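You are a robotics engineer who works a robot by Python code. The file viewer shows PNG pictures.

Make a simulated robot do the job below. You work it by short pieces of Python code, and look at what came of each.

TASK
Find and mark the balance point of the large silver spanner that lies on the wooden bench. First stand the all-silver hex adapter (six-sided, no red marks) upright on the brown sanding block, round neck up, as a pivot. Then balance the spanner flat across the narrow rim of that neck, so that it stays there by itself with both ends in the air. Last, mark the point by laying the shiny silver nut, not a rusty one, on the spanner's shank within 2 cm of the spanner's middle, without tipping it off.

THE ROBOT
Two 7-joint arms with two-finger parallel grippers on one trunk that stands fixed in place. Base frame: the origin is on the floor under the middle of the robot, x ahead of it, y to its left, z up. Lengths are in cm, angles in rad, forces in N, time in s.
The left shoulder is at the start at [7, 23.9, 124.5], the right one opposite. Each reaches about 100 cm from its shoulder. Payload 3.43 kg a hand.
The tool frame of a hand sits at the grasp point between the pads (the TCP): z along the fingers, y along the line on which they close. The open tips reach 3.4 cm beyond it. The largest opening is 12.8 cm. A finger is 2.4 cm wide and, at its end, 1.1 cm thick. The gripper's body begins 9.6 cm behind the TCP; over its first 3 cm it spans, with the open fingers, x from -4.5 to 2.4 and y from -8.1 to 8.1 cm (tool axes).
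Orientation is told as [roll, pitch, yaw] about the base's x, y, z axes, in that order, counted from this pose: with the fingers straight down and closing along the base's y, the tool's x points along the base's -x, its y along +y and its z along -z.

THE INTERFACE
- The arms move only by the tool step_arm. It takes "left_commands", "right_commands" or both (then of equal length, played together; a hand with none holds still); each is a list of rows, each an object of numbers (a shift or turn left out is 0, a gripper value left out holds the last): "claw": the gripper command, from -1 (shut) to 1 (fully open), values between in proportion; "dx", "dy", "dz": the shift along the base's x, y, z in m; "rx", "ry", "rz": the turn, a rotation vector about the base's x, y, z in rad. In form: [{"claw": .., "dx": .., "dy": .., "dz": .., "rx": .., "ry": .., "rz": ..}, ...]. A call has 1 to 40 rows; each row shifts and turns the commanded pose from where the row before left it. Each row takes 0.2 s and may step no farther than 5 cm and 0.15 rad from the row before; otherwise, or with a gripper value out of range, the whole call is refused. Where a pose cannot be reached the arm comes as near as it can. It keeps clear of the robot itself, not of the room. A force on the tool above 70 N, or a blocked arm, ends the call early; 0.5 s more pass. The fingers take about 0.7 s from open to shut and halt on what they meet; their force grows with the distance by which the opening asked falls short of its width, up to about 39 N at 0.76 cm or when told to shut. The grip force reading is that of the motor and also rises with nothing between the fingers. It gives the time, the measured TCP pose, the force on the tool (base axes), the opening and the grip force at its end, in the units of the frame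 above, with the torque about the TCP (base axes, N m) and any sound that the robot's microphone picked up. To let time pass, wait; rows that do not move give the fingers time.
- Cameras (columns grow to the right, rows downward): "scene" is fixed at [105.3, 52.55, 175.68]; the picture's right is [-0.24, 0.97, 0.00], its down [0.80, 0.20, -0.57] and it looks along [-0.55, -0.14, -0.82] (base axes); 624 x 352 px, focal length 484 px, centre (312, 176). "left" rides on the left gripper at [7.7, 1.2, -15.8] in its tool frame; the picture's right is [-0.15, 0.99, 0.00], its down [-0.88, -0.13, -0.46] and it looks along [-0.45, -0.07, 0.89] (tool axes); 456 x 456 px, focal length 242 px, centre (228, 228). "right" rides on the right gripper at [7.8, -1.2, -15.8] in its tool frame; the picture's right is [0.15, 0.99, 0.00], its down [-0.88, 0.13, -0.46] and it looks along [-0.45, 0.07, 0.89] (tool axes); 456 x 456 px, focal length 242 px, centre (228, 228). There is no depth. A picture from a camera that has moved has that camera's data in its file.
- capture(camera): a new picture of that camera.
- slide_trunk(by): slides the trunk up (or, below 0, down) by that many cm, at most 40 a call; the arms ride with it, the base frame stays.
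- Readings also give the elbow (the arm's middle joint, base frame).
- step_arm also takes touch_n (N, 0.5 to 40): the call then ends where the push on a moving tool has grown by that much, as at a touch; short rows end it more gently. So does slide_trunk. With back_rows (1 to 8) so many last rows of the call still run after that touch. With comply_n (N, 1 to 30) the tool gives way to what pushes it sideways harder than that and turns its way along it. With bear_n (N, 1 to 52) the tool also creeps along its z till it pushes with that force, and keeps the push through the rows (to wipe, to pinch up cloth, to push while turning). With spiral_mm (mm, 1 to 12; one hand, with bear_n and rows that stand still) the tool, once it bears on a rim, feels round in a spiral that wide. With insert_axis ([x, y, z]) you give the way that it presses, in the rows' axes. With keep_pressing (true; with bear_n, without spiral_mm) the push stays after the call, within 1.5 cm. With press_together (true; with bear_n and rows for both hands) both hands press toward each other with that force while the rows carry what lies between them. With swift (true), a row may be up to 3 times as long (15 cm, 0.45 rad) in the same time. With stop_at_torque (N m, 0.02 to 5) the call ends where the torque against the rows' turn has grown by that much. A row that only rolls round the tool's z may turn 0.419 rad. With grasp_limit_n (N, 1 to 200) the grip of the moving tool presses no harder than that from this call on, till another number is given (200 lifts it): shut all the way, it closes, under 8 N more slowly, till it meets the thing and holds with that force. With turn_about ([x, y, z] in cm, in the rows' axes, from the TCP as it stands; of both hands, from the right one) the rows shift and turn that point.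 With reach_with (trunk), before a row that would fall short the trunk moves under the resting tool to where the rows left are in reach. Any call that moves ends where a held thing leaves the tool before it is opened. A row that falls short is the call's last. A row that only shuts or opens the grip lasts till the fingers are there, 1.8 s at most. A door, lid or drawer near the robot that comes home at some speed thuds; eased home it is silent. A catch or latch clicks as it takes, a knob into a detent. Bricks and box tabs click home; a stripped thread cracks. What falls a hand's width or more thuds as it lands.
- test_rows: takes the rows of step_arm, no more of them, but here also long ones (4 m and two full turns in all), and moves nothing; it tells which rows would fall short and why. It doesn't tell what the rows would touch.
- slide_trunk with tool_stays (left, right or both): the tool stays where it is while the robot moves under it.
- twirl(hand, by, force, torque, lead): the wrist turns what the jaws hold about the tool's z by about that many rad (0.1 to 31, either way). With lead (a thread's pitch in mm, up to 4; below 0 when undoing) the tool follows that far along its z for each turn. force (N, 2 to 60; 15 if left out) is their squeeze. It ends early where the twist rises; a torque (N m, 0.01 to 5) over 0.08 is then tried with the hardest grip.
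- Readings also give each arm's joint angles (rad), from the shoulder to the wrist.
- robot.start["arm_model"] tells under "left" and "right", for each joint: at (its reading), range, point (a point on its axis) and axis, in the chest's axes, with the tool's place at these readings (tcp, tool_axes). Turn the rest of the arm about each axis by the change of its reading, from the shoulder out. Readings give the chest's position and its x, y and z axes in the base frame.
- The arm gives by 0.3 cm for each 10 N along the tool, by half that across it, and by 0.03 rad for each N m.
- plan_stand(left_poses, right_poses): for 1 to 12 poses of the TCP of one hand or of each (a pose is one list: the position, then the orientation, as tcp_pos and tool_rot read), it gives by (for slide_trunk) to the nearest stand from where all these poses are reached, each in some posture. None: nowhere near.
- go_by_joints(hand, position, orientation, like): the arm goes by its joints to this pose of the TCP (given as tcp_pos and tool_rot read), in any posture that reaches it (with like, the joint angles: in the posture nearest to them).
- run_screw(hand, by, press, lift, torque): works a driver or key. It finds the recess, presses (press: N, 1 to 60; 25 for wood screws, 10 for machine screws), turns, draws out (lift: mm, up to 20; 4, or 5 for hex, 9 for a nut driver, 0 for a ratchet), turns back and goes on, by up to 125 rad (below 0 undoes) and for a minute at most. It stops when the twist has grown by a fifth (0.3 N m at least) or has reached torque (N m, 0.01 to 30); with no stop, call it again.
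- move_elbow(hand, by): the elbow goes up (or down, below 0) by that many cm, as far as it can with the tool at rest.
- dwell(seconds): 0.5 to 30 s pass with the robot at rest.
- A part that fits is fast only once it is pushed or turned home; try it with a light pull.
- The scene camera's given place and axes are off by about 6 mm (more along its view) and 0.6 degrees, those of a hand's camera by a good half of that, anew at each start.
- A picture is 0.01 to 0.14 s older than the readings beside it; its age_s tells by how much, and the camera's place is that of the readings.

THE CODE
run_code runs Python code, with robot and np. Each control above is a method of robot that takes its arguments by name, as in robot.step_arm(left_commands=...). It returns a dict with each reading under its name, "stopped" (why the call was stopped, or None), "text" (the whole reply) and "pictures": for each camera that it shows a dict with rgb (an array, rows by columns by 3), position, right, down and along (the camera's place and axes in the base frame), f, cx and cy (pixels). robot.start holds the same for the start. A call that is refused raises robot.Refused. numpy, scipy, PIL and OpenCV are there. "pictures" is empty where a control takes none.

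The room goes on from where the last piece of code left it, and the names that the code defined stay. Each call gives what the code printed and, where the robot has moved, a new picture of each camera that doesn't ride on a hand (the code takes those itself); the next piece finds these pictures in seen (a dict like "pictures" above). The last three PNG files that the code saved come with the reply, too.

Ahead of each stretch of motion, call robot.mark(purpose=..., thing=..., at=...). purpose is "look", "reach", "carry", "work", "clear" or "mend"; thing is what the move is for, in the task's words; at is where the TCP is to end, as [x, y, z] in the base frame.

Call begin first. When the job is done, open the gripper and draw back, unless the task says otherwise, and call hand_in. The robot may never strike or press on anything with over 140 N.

Request:
begin()

```text
The code runs in /workdir/runs/start0.
time_s: 0.0
left_tcp_pos: [38.77, 52.39, 120.62]
left_tool_rot: [-0.001, 0.0, 0.0]
left_wrist_force: [0.2, 0.5, -0.6]
left_torque: [-0.03, 0.03, 0.01]
left_gripper_width: 12.79
left_grasp_force: 0.1
left_joint angles: [0.215, 2.061, -0.054, 2.026, 2.077, -1.515, 0.377]
left_elbow: [5.89, 61.76, 144.92]
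right_tcp_pos: [67.3, 3.78, 115.35]
right_tool_rot: [-0.001, 0.002, -0.003]
right_wrist_force: [0.0, -0.4, 0.1]
right_torque: [-0.01, -0.01, 0.03]
right_gripper_width: 12.8
right_grasp_force: 0.1
right_joint angles: [1.768, 0.093, -1.491, 1.175, -1.428, 1.735, -2.037]
right_elbow: [49.02, -24.47, 133.32]
trunk travel left (down, up): [-72.5, 21.5]
chest position: [0.52, 0.32, 124.56]
chest axes: [[1.0, 0.0, -0.0034], [0.0, 1.0, -0.0021], [0.0034, 0.0021, 1.0]]
at 0 s; pictures: scene
```

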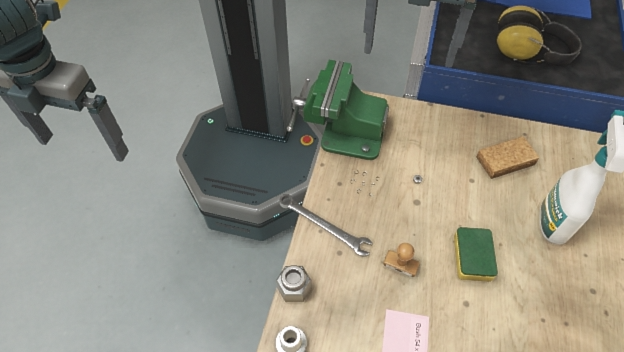

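```python
from PIL import Image
import cv2, json
print({k:(v if k not in('pictures',) else list(v.keys())) for k,v in robot.start.items()})
def save(pic,name,scale=1,crop=None):
    im=Image.fromarray(pic['rgb'])
    if crop: im=im.crop(crop)
    if scale!=1: im=im.resize((int(im.width*scale),int(im.height*scale)),Image.LANCZOS)
    im.save(name)
S0=robot.start['pictures']['scene']
print({k:v for k,v in S0.items() if k!='rgb'})
save(S0,'s0.png',3,(230,40,624,352))
l=robot.capture(camera='left'); r=robot.capture(camera='right')
L0=l['pictures']['left'];R0=r['pictures']['right']
print({k:v for k,v in L0.items() if k!='rgb'})
print({k:v for k,v in R0.items() if k!='rgb'})
save(L0,'l0.png',2);save(R0,'r0.png',2)
```

```text
{'stopped': None, 'text': 'time_s: 0.0\nleft_tcp_pos: [38.77, 52.39, 120.62]\nleft_tool_rot: [-0.001, 0.0, 0.0]\nleft_wrist_force: [0.2, 0.5, -0.6]\nleft_torque: [-0.03, 0.03, 0.01]\nleft_gripper_width: 12.79\nleft_grasp_force: 0.1\nleft_joint angles: [0.215, 2.061, -0.054, 2.026, 2.077, -1.515, 0.377]\nleft_elbow: [5.89, 61.76, 144.92]\nright_tcp_pos: [67.3, 3.78, 115.35]\nright_tool_rot: [-0.001, 0.002, -0.003]\nright_wrist_force: [0.0, -0.4, 0.1]\nright_torque: [-0.01, -0.01, 0.03]\nright_gripper_width: 12.8\nright_grasp_force: 0.1\nright_joint angles: [1.768, 0.093, -1.491, 1.175, -1.428, 1.735, -2.037]\nright_elbow: [49.02, -24.47, 133.32]\ntrunk travel left (down, up): [-72.5, 21.5]\nchest position: [0.52, 0.32, 124.56]\nchest axes: [[1.0, 0.0, -0.0034], [0.0, 1.0, -0.0021], [0.0034, 0.0021, 1.0]]', 'time_s': 0.0, 'left_tcp_pos': [38.77, 52.39, 120.62], 'left_tool_rot': [-0.001, 0.0, 0.0], 'left_wrist_force': [0.2, 0.5, -0.6], 'left_torque': [-0.03, 0.03, 0.01], 'left_gripper_width': 12.79, 'left_grasp_force': 0.1, 'left_joint angles': [0.215, 2.061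, -0.054, 2.026, 2.077, -1.515, 0.377], 'left_elbow': [5.89, 61.76, 144.92], 'right_tcp_pos': [67.3, 3.78, 115.35], 'right_tool_rot': [-0.001, 0.002, -0.003], 'right_wrist_force': [0.0, -0.4, 0.1], 'right_torque': [-0.01, -0.01, 0.03], 'right_gripper_width': 12.8, 'right_grasp_force': 0.1, 'right_joint angles': [1.768, 0.093, -1.491, 1.175, -1.428, 1.735, -2.037], 'right_elbow': [49.02, -24.47, 133.32], 'trunk travel left (down, up)': [-72.5, 21.5], 'chest position': [0.52, 0.32, 124.56], 'chest axes': [[1.0, 0.0, -0.0034], [0.0, 1.0, -0.0021], [0.0034, 0.0021, 1.0]], 'pictures': ['scene', 'right', 'left'], 'arm_model': {'left': {'at': [0.2145, 2.06106, -0.05358, 2.02685, 2.07659, -1.51512, 0.37647], 'range': [[-1.15192, 2.96706], [-0.40143, 2.56563], [-2.56563, 2.56563], [0.03491, 2.51327], [-2.86234, 2.86234], [-2.00713, 2.00713], [-3.00197, 3.00197]], 'point': [[6.57, 16.07, 0.09], [6.57, 23.69, 0.11], [5.26, 35.01, 6.04], [5.42, 61.52, 20.44], [16.55, 60.2, 21.49], [37.82, 51.82, 20.33], [37.86, 51.85, 14.83]], 'axis': [[0.0, -1.0, -0.0021], [0.9763, -0.0004, 0.2163], [0.1019, -0.8812, -0.4616], [0.1383, 0.472, -0.8707], [-0.9293, 0.3658, 0.0507], [-0.3665, -0.9304, -0.0062], [-0.0069, -0.0039, 1.0]], 'slides': [False, False, False, False, False, False, False], 'tcp': [37.98, 51.92, -3.27], 'tool_axes': [[-1.0, -0.0012, -0.0069], [-0.0012, 1.0, 0.0039], [0.0069, 0.0039, -1.0]]}, 'right': {'at': [1.76802, 0.09163, -1.48999, 1.1753, -1.42698, 1.73416, -2.03697], 'range': [[-1.15192, 2.96706], [-0.40143, 2.56563], [-2.56563, 2.56563], [0.03491, 2.51327], [-2.86234, 2.86234], [-2.00713, 2.00713], [-3.00197, 3.00197]], 'point': [[6.57, -16.59, 0.02], [6.57, -24.2, 0.01], [19.11, -25.38, 2.56], [48.62, -24.9, 8.83], [56.24, -16.94, 11.11], [66.39, 3.21, 14.95], [66.42, 3.22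, 9.45]], 'axis': [[0.0, -1.0, -0.0021], [0.1993, 0.002, -0.9799], [0.9758, -0.0919, 0.1983], [-0.2059, -0.0823, 0.9751], [0.4436, 0.8803, 0.168], [-0.8928, 0.4505, -0.0035], [0.0056, 0.0033, -1.0]], 'slides': [False, False, False, False, False, False, False], 'tcp': [66.53, 3.28, -8.65], 'tool_axes': [[-1.0, 0.0012, -0.0056], [0.0012, 1.0, 0.0033], [0.0056, 0.0033, -1.0]]}}}
{'position': array([105.3 ,  52.55, 175.68]), 'right': array([-0.2426,  0.9701,  0.    ]), 'down': array([ 0.7995,  0.1999, -0.5665]), 'along': array([-0.5495, -0.1374, -0.8241]), 'f': 483.6, 'cx': 312.0, 'cy': 176.0, 'age_s': 0.024}
{'position': array([ 31.04,  53.56, 136.67]), 'right': array([ 1.460e-01,  9.893e-01, -4.000e-04]), 'down': array([ 0.8807, -0.1298,  0.4556]), 'along': array([ 0.4507, -0.0669, -0.8902]), 'f': 241.8, 'cx': 228.0, 'cy': 228.0, 'age_s': 0.038}
{'position': array([ 59.65,   2.75, 131.09]), 'right': array([-0.1459,  0.9893, -0.001 ]), 'down': array([0.8814, 0.1304, 0.4542]), 'along': array([ 0.4495,  0.0654, -0.891 ]), 'f': 241.8, 'cx': 228.0, 'cy': 228.0, 'age_s': 0.02}
at 0 s; pictures: s0.png, l0.png, r0.png
```

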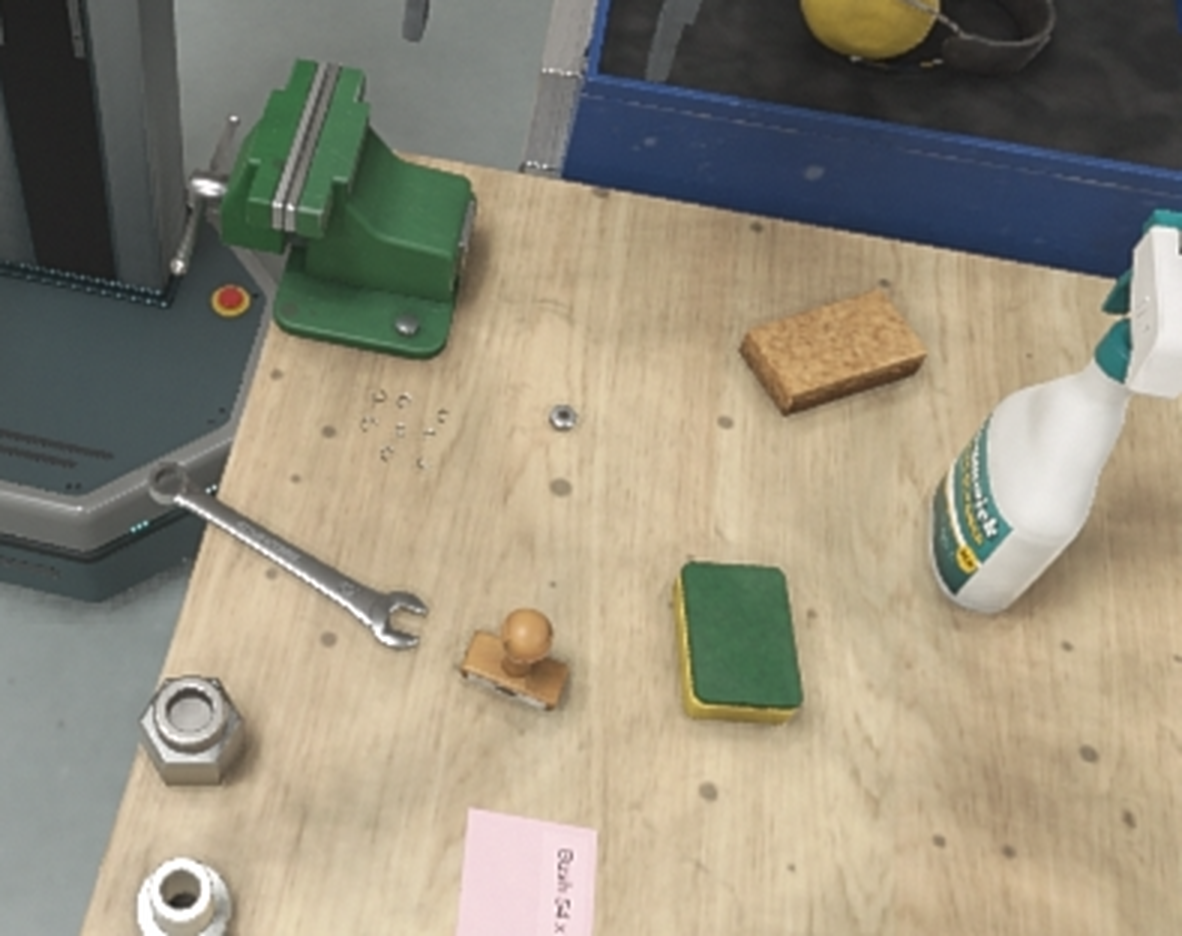

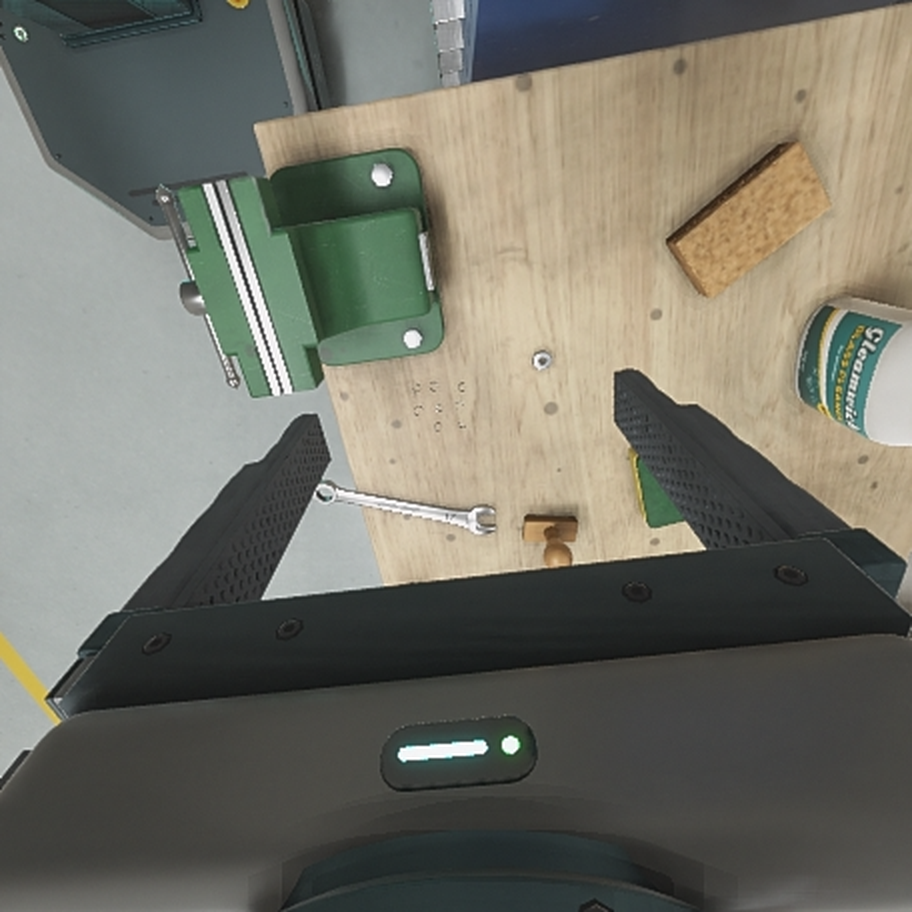

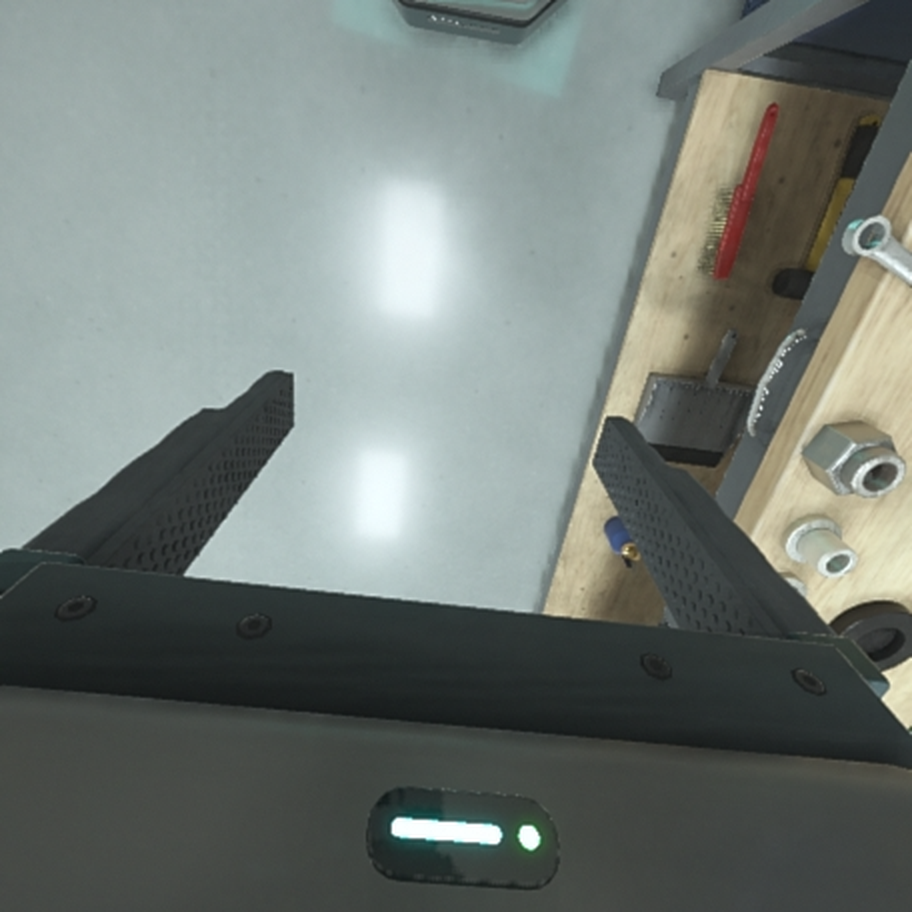

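```python
def ray(p,u,v):
    d=p['along']+p['right']*(u-p['cx'])/p['f']+p['down']*(v-p['cy'])/p['f']
    return np.array(p['position'],float),d/np.linalg.norm(d)
def onz(p,u,v,z):
    o,d=ray(p,u,v); return o+d*(z-o[2])/d[2]
def tri(*obs):
    A=np.zeros((3,3));b=np.zeros(3);rs=[]
    for p,u,v in obs:
        o,d=ray(p,u,v);M=np.eye(3)-np.outer(d,d);A+=M;b+=M@o;rs.append((o,M))
    X=np.linalg.solve(A,b)
    return X.round(2),[round(float(np.linalg.norm(M@(X-o))),2) for o,M in rs]
def proj(p,X):
    d=np.array(X,float)-p['position'];z=d@p['along']
    return np.array([p['cx']+p['f']*(d@p['right'])/z,p['cy']+p['f']*(d@p['down'])/z])
s=lambda x,y:(S0,230+x/3,40+y/3)
l=lambda x,y:(L0,x/2,y/2)
r=lambda x,y:(R0,x/2,y/2)
print('nut',tri(s(563,416),l(542,360)))
print('knot',tri(s(560,487),l(550,408)))
print('knot',tri(s(725,422),l(656,314)))
print('knot',tri(s(757,227),l(680,66)))
print('knot',tri(s(329,431),l(396,424)))
print('ring',tri(s(168,484),l(326,492),r(868,236)))
print('ring',tri(s(168,484),l(326,492)))
print('ring',tri(s(168,484),r(868,236)))
print('jaw',tri(s(405,620),l(485,519)))
print('block',tri(s(743,338),l(670,241)),tri(s(785,397),l(708,296)),tri(s(925,349),l(832,203)),tri(s(880,290),l(796,143)))
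print('adapter top',tri(s(190,706),r(882,474)))
print('bush top',tri(s(181,885),r(839,564)))
save(S0,'a.png',8,(265,180,385,352))
save(R0,'b.png',6,(370,90,456,340))
save(L0,'c.png',5,(140,50,440,300))
```

```text
nut (array([44.8 , 59.96, 91.96]), [0.25, 0.25])
knot (array([50.11, 60.55, 91.13]), [0.25, 0.25])
knot (array([42.2 , 70.9 , 91.28]), [0.45, 0.45])
knot (array([24.08, 71.83, 92.04]), [0.63, 0.63])
knot (array([49.51, 44.6 , 91.27]), [0.03, 0.03])
ring (array([56.57, 34.73, 90.43]), [0.57, 0.41, 0.51])
ring (array([56.41, 35.07, 91.14]), [0.26, 0.26])
ring (array([56.44, 34.51, 90.45]), [0.49, 0.49])
jaw (array([62.49, 52.3 , 91.16]), [0.08, 0.08])
block (array([35.92, 71.23, 93.04]), [0.53, 0.53]) (array([40.76, 74.36, 93.5 ]), [0.39, 0.39]) (array([34.83, 83.38, 94.01]), [0.61, 0.61]) (array([30.25, 80.1 , 94.04]), [0.8, 0.8])
adapter top (array([73.68, 41.01, 95.79]), [0.34, 0.34])
bush top (array([83.61, 43.13, 95.02]), [0.39, 0.39])
at 0 s; pictures: a.png, b.png, c.png
```

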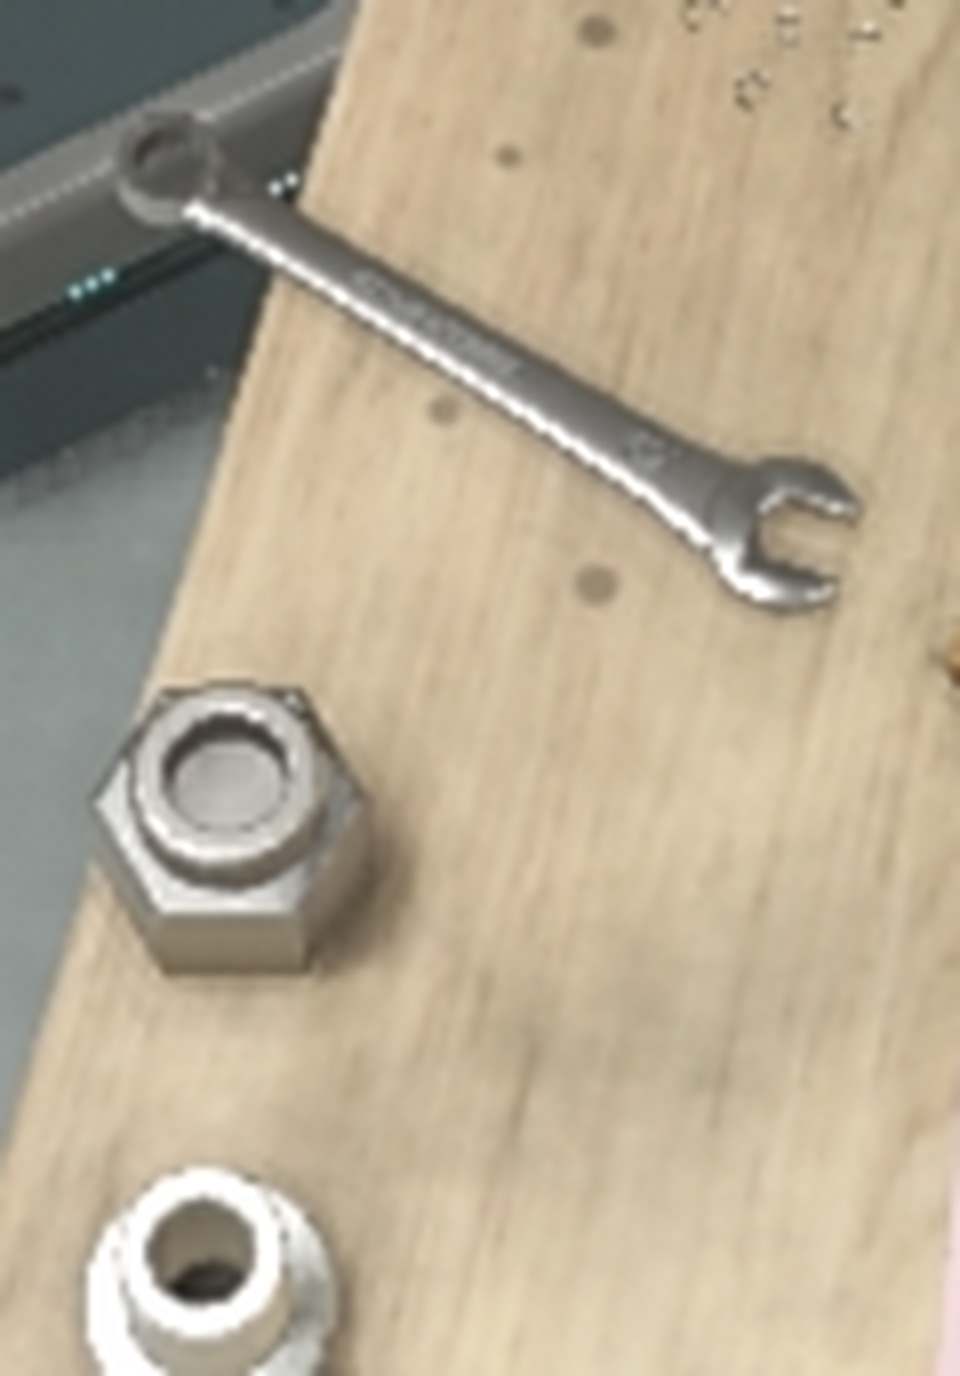

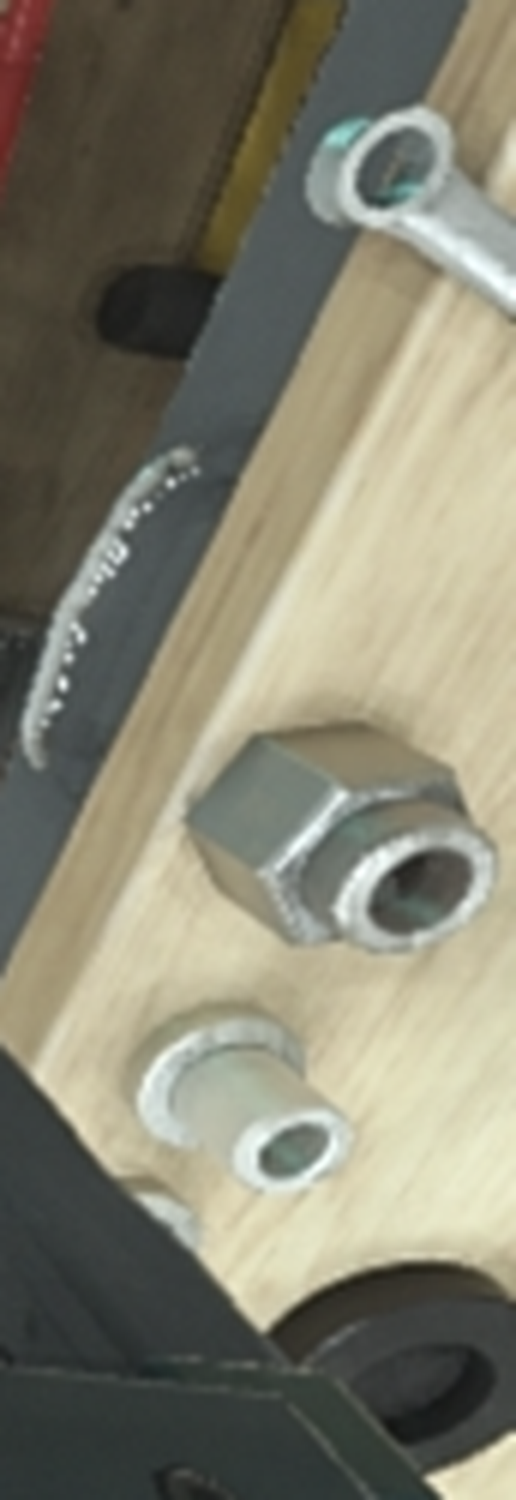

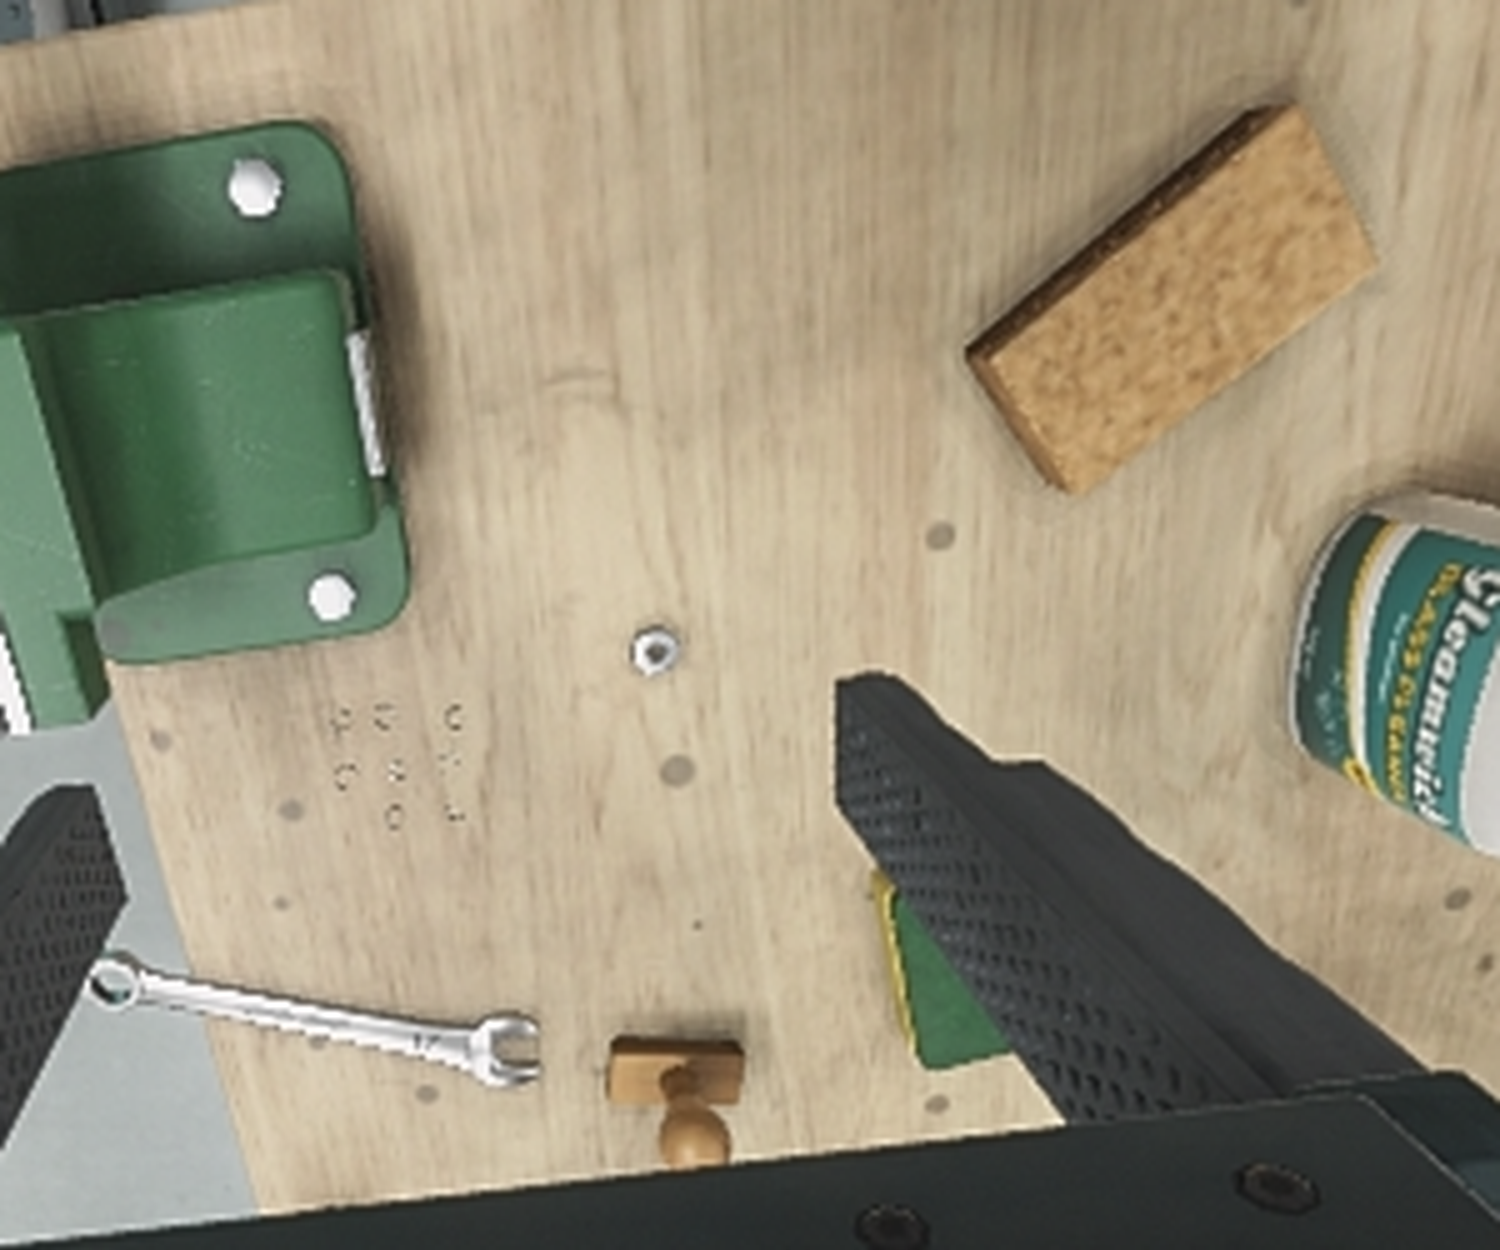

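```python
from scipy.spatial.transform import Rotation as Rot
a=lambda x,y:(S0,265+x/8,180+y/8)
b=lambda x,y:(R0,370+x/6,90+y/6)
c=lambda x,y:(L0,140+x/5,50+y/5)
print('hex corners (scene, z=94.3)')
for p in [(95,800),(163,912),(303,912),(372,800),(303,690),(163,690)]: print(onz(*a(*p),94.3).round(2))
print('hex bottom', onz(*a(165,972),90.6).round(2), onz(*a(308,972),90.6).round(2))
print('neck', onz(*a(137,770),95.9).round(2), onz(*a(318,770),95.9).round(2))
print('bottle base', onz(*s(940,560),91).round(1), onz(*s(985,610),91).round(1), onz(*c(1290,700),92).round(1), onz(*c(1430,490),91).round(1))
for z in (108,112,116,120): print('bottle head',z,onz(S0,617,115,z).round(1),onz(S0,617,170,z).round(1))
print('vise', tri(s(272,203),l(270,395)), tri(s(320,62),l(203,183)))
for z in (80,90,100): print('cabinet',z,onz(*s(590,75),z).round(1),onz(*s(1180,175),z).round(1))
print('stamp',tri(s(527,633),l(558,553)))
d=np.radians
print(robot.plan_stand(left_poses=[[73.7,41,95,0,0,d(44)],[35.5,77.3,98,0,0,d(60)],[59.5,44,94.3,0,0,d(71)],[35.5,77.3,103,0,0,d(80)],[44.8,60,94.3,0,0,d(80)]])['text'])
print(robot.test_rows(left_commands=[dict(dx=.349,dy=-.114,dz=-.1,rz=d(44)),dict(dz=-.155),dict(dz=.12),dict(dx=-.382,dy=.363,rz=d(20)),dict(dz=-.1)])['text'])
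save(S0,'a.png',3,(330,0,624,260))
```

```text
hex corners (scene, z=94.3)
[74.33 38.37 94.3 ]
[76.46 40.54 94.3 ]
[75.72 43.51 94.3 ]
[72.84 44.34 94.3 ]
[70.67 42.19 94.3 ]
[71.43 39.11 94.3 ]
hex bottom [76.49 40.42 90.6 ] [75.71 43.56 90.6 ]
neck [74.05 39.34 95.9 ] [73.09 43.19 95.9 ]
bottle base [49.5 85.9 91. ] [52.6 88.6 91. ] [50.3 83.7 92. ] [43.3 88.  91. ]
bottle head 108 [ 33.1  92.9 108. ] [ 46.3  91.6 108. ]
bottle head 112 [ 37.3  90.6 112. ] [ 49.8  89.3 112. ]
bottle head 116 [ 41.6  88.2 116. ] [ 53.3  87.  116. ]
bottle head 120 [ 45.9  85.8 120. ] [ 56.8  84.7 120. ]
vise (array([ 40.89,  38.38, 103.71]), [0.17, 0.17]) (array([ 27.49,  38.79, 104.25]), [0.31, 0.31])
cabinet 80 [-3.7 59.  80. ] [ -3.6 111.9  80. ]
cabinet 90 [ 7.7 58.3 90. ] [  7.8 105.7  90. ]
cabinet 100 [ 19.1  57.6 100. ] [ 19.2  99.5 100. ]
stamp (array([64.23, 59.52, 96.39]), [0.12, 0.12])
by: 0.0
left hand would fall short: row 2, 3 (row 2: joint 1, 2 at its end (1 is at the shoulder); short by 6.7 cm and 0.0 rad; another posture of the arm reaches the last pose; with reach_with the robot looks for a place from which the rows are in reach)
at 0 s; pictures: scene, a.png
```

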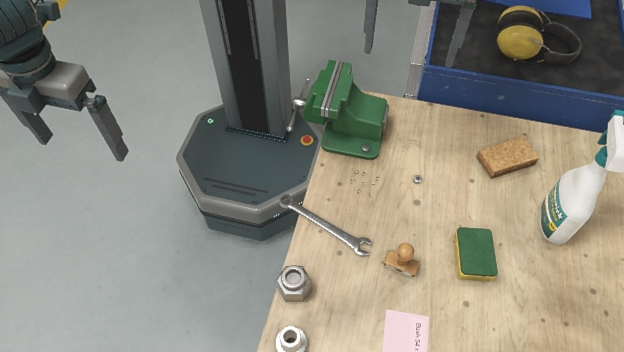

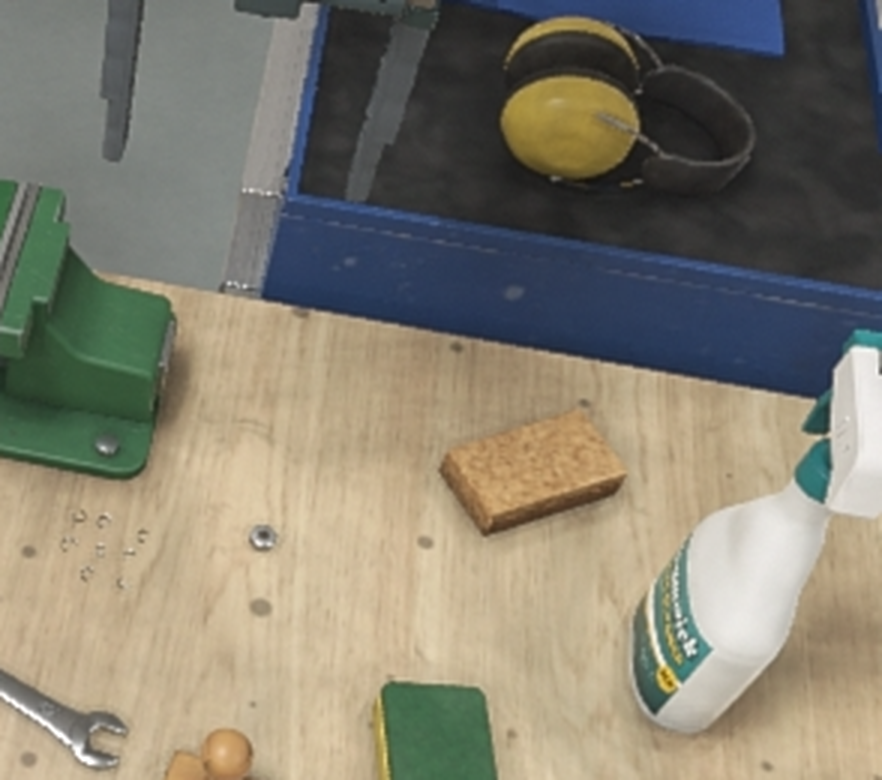

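```python
AM=robot.start['arm_model']
def fk(q,side='left',chest=(0.52,0.32,124.56)):
    m=AM[side]; R=np.eye(3); t=np.zeros(3); pts=[]
    for i in range(7):
        p=np.array(m['point'][i]); ax=np.array(m['axis'][i]); ax=ax/np.linalg.norm(ax)
        Ri=Rot.from_rotvec(ax*(q[i]-m['at'][i])).as_matrix()
        pts.append(R@p+t+chest)
        t=t+R@(p-Ri@p); R=R@Ri
    return R@np.array(m['tcp'])+t+chest, R@np.array(m['tool_axes']).T, np.array(pts)
print(fk(AM['left']['at']))
for yaw in (-16,44):
  for zz in (-.155,-.05,0):
    print(yaw,zz,robot.test_rows(left_commands=[dict(dx=.349,dy=-.114,dz=-.1,rz=d(yaw)),dict(dz=zz)])['text'])
print(robot.test_rows(left_commands=[dict(dx=.207,dy=-.084,dz=-.1,rz=d(71)),dict(dz=-.165)])['text'])
print(robot.test_rows(left_commands=[dict(dx=-.033,dy=.25,dz=-.1,rz=d(71)),dict(dz=-.13)])['text'])
```

```text
(array([ 38.5 ,  52.24, 121.29]), array([[-1.    , -0.0012,  0.0069],
       [-0.0012,  1.    ,  0.0039],
       [-0.0069,  0.0039, -1.    ]]), array([[  7.09,  16.39, 124.65],
       [  7.09,  24.01, 124.67],
       [  5.78,  35.33, 130.6 ],
       [  5.94,  61.84, 145.  ],
       [ 17.07,  60.52, 146.05],
       [ 38.34,  52.14, 144.89],
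       [ 38.38,  52.17, 139.39]]))
-16 -0.155 left hand would fall short: row 2 (row 2: joint 1, 2 at its end (1 is at the shoulder); short by 6.6 cm and 0.0 rad; another posture of the arm reaches the last pose; with reach_with the robot looks for a place from which the rows are in reach)
-16 -0.05 every row is in reach
-16 0 every row is in reach
44 -0.155 left hand would fall short: row 2 (row 2: joint 1, 2 at its end (1 is at the shoulder); short by 6.7 cm and 0.0 rad; another posture of the arm reaches the last pose; with reach_with the robot looks for a place from which the rows are in reach)
44 -0.05 every row is in reach
44 0 every row is in reach
every row is in reach
every row is in reach
at 0 s; pictures: scene
```

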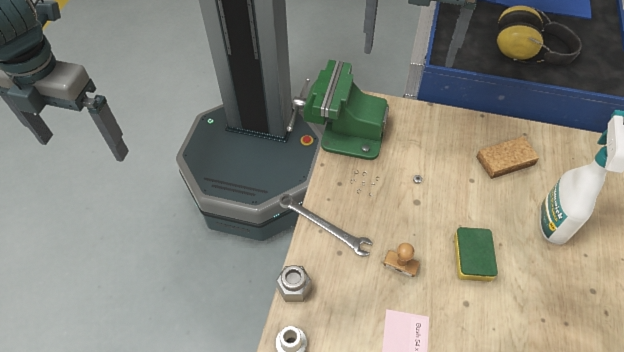

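```python
from scipy.optimize import least_squares, minimize
R_DOWN=np.diag([-1.,1.,-1.])
def Rtool(rpy): return Rot.from_euler('xyz',rpy).as_matrix()@R_DOWN
rng_=np.array(AM['left']['range'])
def ik_margin(P,rpy,h,q0):
    ch=(0.52,0.32,124.56+h); Rt=Rtool(rpy)
    def con(x):
        p,R,_=fk(x[:7],chest=ch); U,_,Vt=np.linalg.svd(R); R=U@Vt
        return np.r_[(p-P)/30,Rot.from_matrix(R@Rt.T).as_rotvec()]
    res=minimize(lambda x:-x[7],np.r_[q0,0],method='SLSQP',constraints=[dict(type='eq',fun=con),dict(type='ineq',fun=lambda x:np.r_[x[:7]-rng_[:,0]-x[7],rng_[:,1]-x[:7]-x[7]])],options=dict(maxiter=200))
    return res.x[7].round(3),res.x[:7].round(2),fk(res.x[:7],chest=ch)[2][3].round(0)
q0=np.array(AM['left']['at'])
for h in (-8,-12,-16,-20):
    print(h)
    for P,yaw in (((73.7,41,94.5),44),((73.7,41,120.6+h),44),((35.5,77.3,98),60),((35.5,77.3,112),60),((59.5,44,94),71),((44.8,60,94),71)):
        print('  ',P,ik_margin(np.array(P),[0,0,d(yaw)],h,q0))
```

```text
-8
   (73.7, 41, 94.5) (np.float64(-0.006), array([-1.16,  2.57,  0.63,  1.1 ,  2.25, -1.17,  0.99]), array([ 42.,  45., 129.]))
   (73.7, 41, 112.6) (np.float64(0.039), array([-1.11,  2.53,  1.13,  0.93,  1.97, -1.66,  1.02]), array([ 41.,  46., 132.]))
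   (35.5, 77.3, 98) (np.float64(0.671), array([ 0.41,  1.89, -0.7 ,  1.51,  1.89, -1.34,  0.77]), array([  5.,  65., 128.]))
   (35.5, 77.3, 112) (np.float64(0.497), array([ 0.25,  2.07, -0.45,  1.39,  2.08, -1.51,  0.67]), array([  5.,  62., 136.]))
   (59.5, 44, 94) (np.float64(0.27), array([-0.88,  2.3 ,  0.49,  1.69,  2.01, -1.04,  1.72]), array([ 32.,  55., 133.]))
   (44.8, 60, 94) (np.float64(0.676), array([-0.23,  1.89, -0.06,  1.84,  1.81, -1.21,  1.49]), array([ 13.,  65., 129.]))
-12
   (73.7, 41, 94.5) (np.float64(0.02), array([-1.13,  2.55,  0.73,  1.09,  2.19, -1.27,  1.01]), array([ 41.,  46., 126.]))
   (73.7, 41, 108.6) (np.float64(0.039), array([-1.11,  2.53,  1.13,  0.93,  1.97, -1.66,  1.02]), array([ 41.,  46., 128.]))
   (35.5, 77.3, 98) (np.float64(0.622), array([ 0.36,  1.94, -0.62,  1.49,  1.94, -1.39,  0.75]), array([  5.,  65., 127.]))
   (35.5, 77.3, 112) (np.float64(0.446), array([ 0.2 ,  2.12, -0.4 ,  1.32,  2.13, -1.56,  0.63]), array([  6.,  61., 134.]))
   (59.5, 44, 94) (np.float64(0.306), array([-0.85,  2.26,  0.57,  1.68,  2.  , -1.16,  1.72]), array([ 30.,  56., 130.]))
   (44.8, 60, 94) (np.float64(0.684), array([-0.15,  1.88, -0.03,  1.83,  1.83, -1.32,  1.48]), array([ 12.,  65., 125.]))
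-16
   (73.7, 41, 94.5) (np.float64(0.037), array([-1.11,  2.53,  0.82,  1.06,  2.13, -1.38,  1.02]), array([ 41.,  47., 123.]))
   (73.7, 41, 104.6) (np.float64(0.039), array([-1.11,  2.53,  1.13,  0.93,  1.97, -1.66,  1.02]), array([ 41.,  46., 124.]))
   (35.5, 77.3, 98) (np.float64(0.572), array([ 0.32,  1.99, -0.55,  1.46,  2.  , -1.43,  0.72]), array([  5.,  64., 125.]))
   (35.5, 77.3, 112) (np.float64(0.393), array([ 0.14,  2.17, -0.35,  1.25,  2.19, -1.61,  0.58]), array([  7.,  60., 132.]))
   (59.5, 44, 94) (np.float64(0.332), array([-0.82,  2.23,  0.65,  1.66,  2.  , -1.28,  1.72]), array([ 29.,  57., 126.]))
   (44.8, 60, 94) (np.float64(0.637), array([-0.1 ,  1.93, -0.03,  1.81,  1.9 , -1.37,  1.46]), array([ 12.,  64., 123.]))
-20
   (73.7, 41, 94.5) (np.float64(0.046), array([-1.11,  2.52,  0.93,  1.02,  2.08, -1.49,  1.02]), array([ 40.,  47., 119.]))
   (73.7, 41, 100.6) (np.float64(0.039), array([-1.11,  2.53,  1.13,  0.93,  1.97, -1.66,  1.02]), array([ 41.,  46., 120.]))
   (35.5, 77.3, 98) (np.float64(0.523), array([ 0.27,  2.04, -0.48,  1.41,  2.05, -1.48,  0.69]), array([  5.,  63., 123.]))
   (35.5, 77.3, 112) (np.float64(0.338), array([ 0.09,  2.23, -0.32,  1.15,  2.25, -1.67,  0.53]), array([  8.,  59., 130.]))
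   (59.5, 44, 94) (np.float64(0.348), array([-0.8 ,  2.22,  0.74,  1.63,  2.  , -1.39,  1.72]), array([ 29.,  57., 122.]))
   (44.8, 60, 94) (np.float64(0.588), array([-0.06,  1.98, -0.01,  1.78,  1.96, -1.42,  1.43]), array([ 11.,  63., 121.]))
at 0 s; pictures: none, as the robot has not moved
```

```python
state={'last':robot.start}
def cur(): 
    r_=state['last']; return np.array(r_['left_tcp_pos'],float), np.array(r_['left_tool_rot'],float)
def brief(r_):
    print({k:r_[k] for k in ('stopped','time_s','left_tcp_pos','left_tool_rot','left_wrist_force','left_torque','left_gripper_width','left_grasp_force','left_joint angles','left_elbow') if k in r_})
def claw(w): return float(np.clip(w/12.8*2-1,-1,1))
def plan(way,rpy=None,vmax=3.6,wmax=0.11,grip=None,blend=4.0,nmin=3,rot_span=(0,1),grip_span=(0,1),start=None):
    """smooth rows through the waypoints (cm), corners rounded"""
    p0,r0=cur() if start is None else start
    P=[p0]+[np.array(w,float) for w in way]
    pts=[P[0]]
    for i in range(1,len(P)-1):
        a_,b_,c_=P[i-1],P[i],P[i+1]
        la,lc=np.linalg.norm(b_-a_),np.linalg.norm(c_-b_)
        ka=min(blend,la*(0.5 if i>1 else 0.7));kc=min(blend,lc*(0.5 if i<len(P)-2 else 0.7))
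        A=b_+(a_-b_)/la*ka;C=b_+(c_-b_)/lc*kc
        for t in np.linspace(0,1,12): pts.append((1-t)**2*A+2*t*(1-t)*b_+t*t*C)
    pts.append(P[-1]);pts=np.array(pts)
    sl=np.r_[0,np.cumsum(np.linalg.norm(np.diff(pts,axis=0),axis=1))]+np.arange(len(pts))*1e-9
    Ra=Rot.from_euler('xyz',r0); Rb=Ra if rpy is None else Rot.from_euler('xyz',rpy)
    rv=(Rb*Ra.inv()).as_rotvec()
    for n in range(nmin,41):
        t=(np.arange(n)+.5)/n; v=np.minimum(1,np.minimum(t,1-t)/0.28); v=np.sin(v*np.pi/2); u=np.r_[0,np.cumsum(v)]/v.sum()
        X=np.array([np.interp(u*sl[-1],sl,pts[:,k]) for k in range(3)]).T
        ur=np.clip((u-rot_span[0])/(rot_span[1]-rot_span[0]),0,1)
        if np.linalg.norm(np.diff(X,axis=0),axis=1).max()<=vmax and (np.diff(ur)*np.linalg.norm(rv)).max()<=wmax: break
    rows=[]
    for i in range(n):
        dx=(X[i+1]-X[i])/100; dr=rv*(ur[i+1]-ur[i])
        row=dict(dx=float(dx[0]),dy=float(dx[1]),dz=float(dx[2]),rx=float(dr[0]),ry=float(dr[1]),rz=float(dr[2]))
        if grip is not None:
            g=np.clip((u[i+1]-grip_span[0])/(grip_span[1]-grip_span[0]),0,1); row['claw']=float(grip[0]+(grip[1]-grip[0])*g)
        rows.append(row)
    return rows
def run(rows,**kw):
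    r_=robot.step_arm(left_commands=rows,**kw); state['last']=r_; brief(r_); return r_
PICS={'S0':S0,'L0':L0,'R0':R0}; READ={'L0':robot.start}
def snap(name,cam='left'):
    r_=robot.capture(camera=cam); PICS[name]=r_['pictures'][cam]; READ[name]=state['last']; return PICS[name]
rows=plan([[73.0,40.6,122]],[0,0,d(44)])
print(len(rows),robot.test_rows(left_commands=rows)['text'])
robot.mark(purpose='reach',thing='hex adapter',at=[73.6,41.2,95])
run(rows)
snap('L1')
r_=robot.slide_trunk(by=-15); state['last']=r_; print(r_['text'])
snap('L2')
save(PICS['L1'],'a.png',2);save(PICS['L2'],'b.png',2)
```

```text
13 every row is in reach
{'stopped': None, 'time_s': 4.1, 'left_tcp_pos': [72.86, 40.52, 122.33], 'left_tool_rot': [0.001, 0.0, 0.767], 'left_wrist_force': [-0.4, 0.2, -0.5], 'left_torque': [0.03, 0.01, 0.03], 'left_gripper_width': 12.79, 'left_grasp_force': 0.0, 'left_joint angles': [-0.986, 2.552, 0.916, 0.981, 2.122, -1.604, 1.007], 'left_elbow': [39.04, 45.87, 143.39]}
time_s: 6.5
left_tcp_pos: [72.85, 40.49, 107.42]
left_tool_rot: [0.001, 0.0, 0.767]
left_wrist_force: [0.7, -0.8, 0.0]
left_torque: [0.04, -0.01, 0.02]
left_gripper_width: 12.79
left_grasp_force: 0.1
left_joint angles: [-0.998, 2.546, 0.948, 0.977, 2.101, -1.618, 1.014]
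left_elbow: [39.25, 45.79, 128.13]
right_tcp_pos: [67.28, 3.77, 100.43]
right_tool_rot: [-0.001, 0.002, -0.003]
right_wrist_force: [0.0, 0.5, -0.5]
right_torque: [0.01, 0.04, 0.03]
right_gripper_width: 12.8
right_grasp_force: 0.0
right_joint angles: [1.768, 0.091, -1.487, 1.18, -1.429, 1.737, -2.032]
right_elbow: [49.07, -24.69, 118.16]
trunk travel left (down, up): [-57.5, 36.5]
chest position: [0.51, 0.18, 109.52]
chest axes: [[1.0, 0.0, -0.0047], [0.0, 1.0, -0.0013], [0.0047, 0.0013, 1.0]]
at 7 s; pictures: scene, a.png, b.png
```

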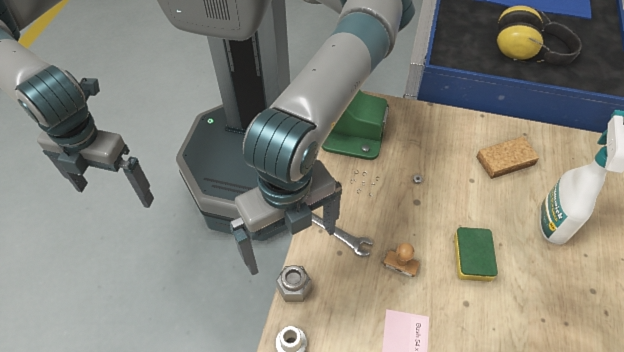

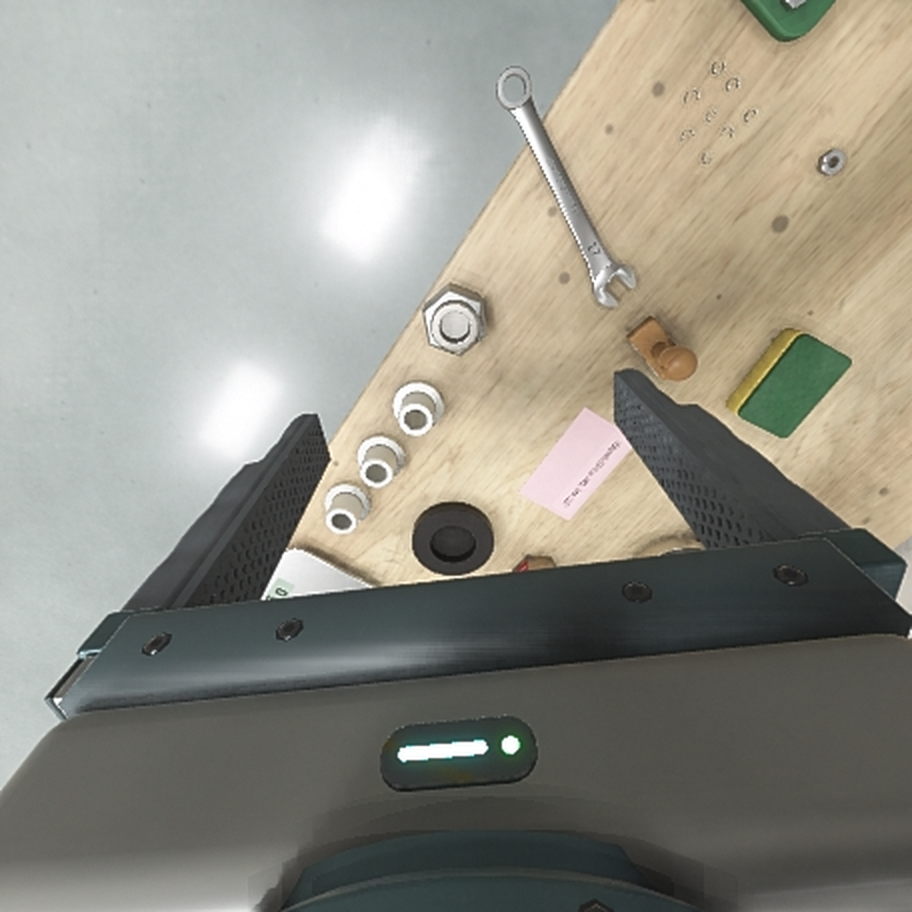

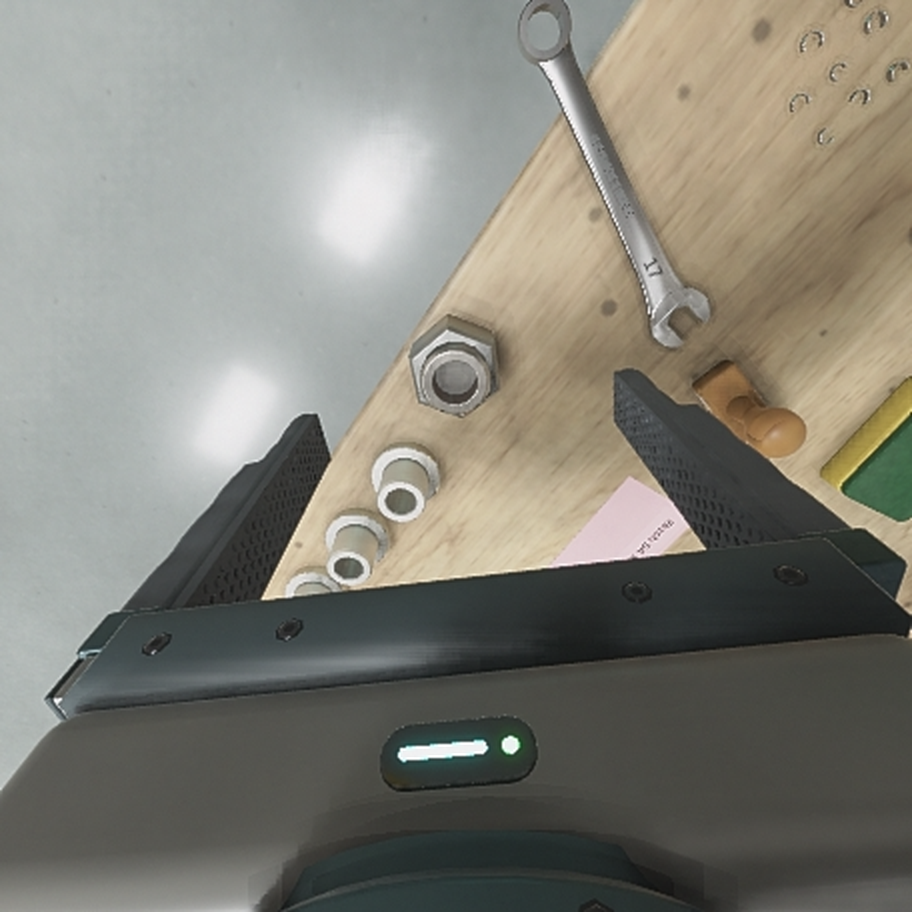

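```python
from scipy import ndimage as ndi
def blob(p,u,v,rad):
    g=p['rgb'].astype(float)[...,0]
    H,W=g.shape
    if not(rad+3<u<W-rad-3 and rad+3<v<H-rad-3): return None
    gs=ndi.gaussian_filter(g,rad/2.5)-ndi.gaussian_filter(g,rad*1.5)
    yy,xx=np.mgrid[:H,:W]; xx=xx+.5; yy=yy+.5
    m=(xx-u)**2+(yy-v)**2<7**2
    i=np.argmin(np.where(m,gs,1e9)); u,v=xx.flat[i],yy.flat[i]
    for it in range(5):
        rr=np.hypot(xx-u,yy-v); bg=np.median(g[(rr>rad+1)&(rr<rad+3.5)])
        w=np.clip(bg-g,0,None); w=np.clip(w-0.3*w[rr<rad].max(),0,None)*(rr<rad+1)
        if w.sum()==0: return None
        u,v=(w*xx).sum()/w.sum(),(w*yy).sum()/w.sum()
    return u,v
knots={'k1':(s(560,487),.7),'k2':(s(725,422),.6),'k3':(s(757,227),.6),'k4':(s(329,431),.55),'k5':(s(296,478),.35),'k6':(s(329,640),.5),'k8':(s(708,791),.6),'k9':(s(552,583),.25),'k10':(s(884,284),.5),'k11':(s(1088,752),.6),'k12':(s(276,374),.45),'k13':(s(938,841),.45),'k14':(s(1008,851),.45)}
OBS={}
def find_knots(name,ks,world):
    p=PICS[name];out={}
    for k in ks:
        X=world[k];u,v=proj(p,X);rad=max(1.5,knots[k][1]*p['f']/((X-p['position'])@p['along']))
        b_=blob(p,u,v,rad)
        if b_: out[k]=b_
    return out
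W0={k:onz(*v[0],90.8) for k,v in knots.items()}
vis={'S0':list(knots),'L0':['k1','k2','k3','k4','k5','k6','k9','k10','k12'],'L1':['k1','k4','k5','k6','k9','k8'],'L2':['k4','k5','k6','k9']}
from PIL import ImageDraw
ims=[]
for n,ks in vis.items():
    OBS[n]=find_knots(n,ks,W0)
    im=Image.fromarray(PICS[n]['rgb']).resize((PICS[n]['rgb'].shape[1]*2,PICS[n]['rgb'].shape[0]*2),Image.LANCZOS);dr=ImageDraw.Draw(im)
    for k,(u,v) in OBS[n].items(): dr.ellipse((2*u-9,2*v-9,2*u+9,2*v+9),outline='red');dr.text((2*u+10,2*v),k,fill='blue')
    ims.append(im)
M=Image.new('RGB',(1824,1304));M.paste(ims[0].crop((400,0,1248,704)),(0,0));M.paste(ims[1].crop((0,0,912,600)),(912,0));M.paste(ims[2].crop((0,0,912,600)),(0,704));M.paste(ims[3].crop((0,0,912,600)),(912,704));M.save('a.png')
for k in knots:
    o=[(PICS[n],*OBS[n][k]) for n in OBS if k in OBS[n]]
    if len(o)>1: print(k,tri(*o), tri(*o[1:]) if len(o)>2 else '')
save(PICS['L2'],'b.png',6,(180,0,380,220))
```

```text
k1 (array([50.3 , 60.54, 90.79]), [0.47, 0.11, 0.39]) (array([50.48, 60.47, 90.36]), [0.03, 0.03])
k2 (array([42.26, 70.93, 91.31]), [0.45, 0.45]) 
k3 (array([21.75, 71.88, 91.44]), [1.64, 1.64]) 
k4 (array([49.73, 44.5 , 90.89]), [0.35, 0.14, 0.41]) (array([49.92, 44.45, 90.25]), [0.07, 0.07])
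k5 (array([53.83, 43.25, 91.22]), [0.05, 0.16, 0.64, 0.59]) (array([53.82, 43.26, 91.23]), [0.15, 0.66, 0.57])
k6 (array([65.11, 47.77, 90.46]), [0.39, 0.16, 0.06, 0.42]) (array([65.31, 47.81, 89.96]), [0.07, 0.17, 0.16])
k8 (array([68.23, 72.79, 90.15]), [0.72, 0.72]) 
k9 (array([57.55, 61.03, 91.01]), [0.27, 0.17, 0.56, 0.51]) (array([57.54, 60.84, 91.2 ]), [0.15, 0.55, 0.49])
k10 (array([25.31, 82.55, 90.05]), [0.09, 0.09]) 
k12 (array([45.76, 40.01, 91.36]), [0.12, 0.12])
at 7 s; pictures: a.png, b.png
```

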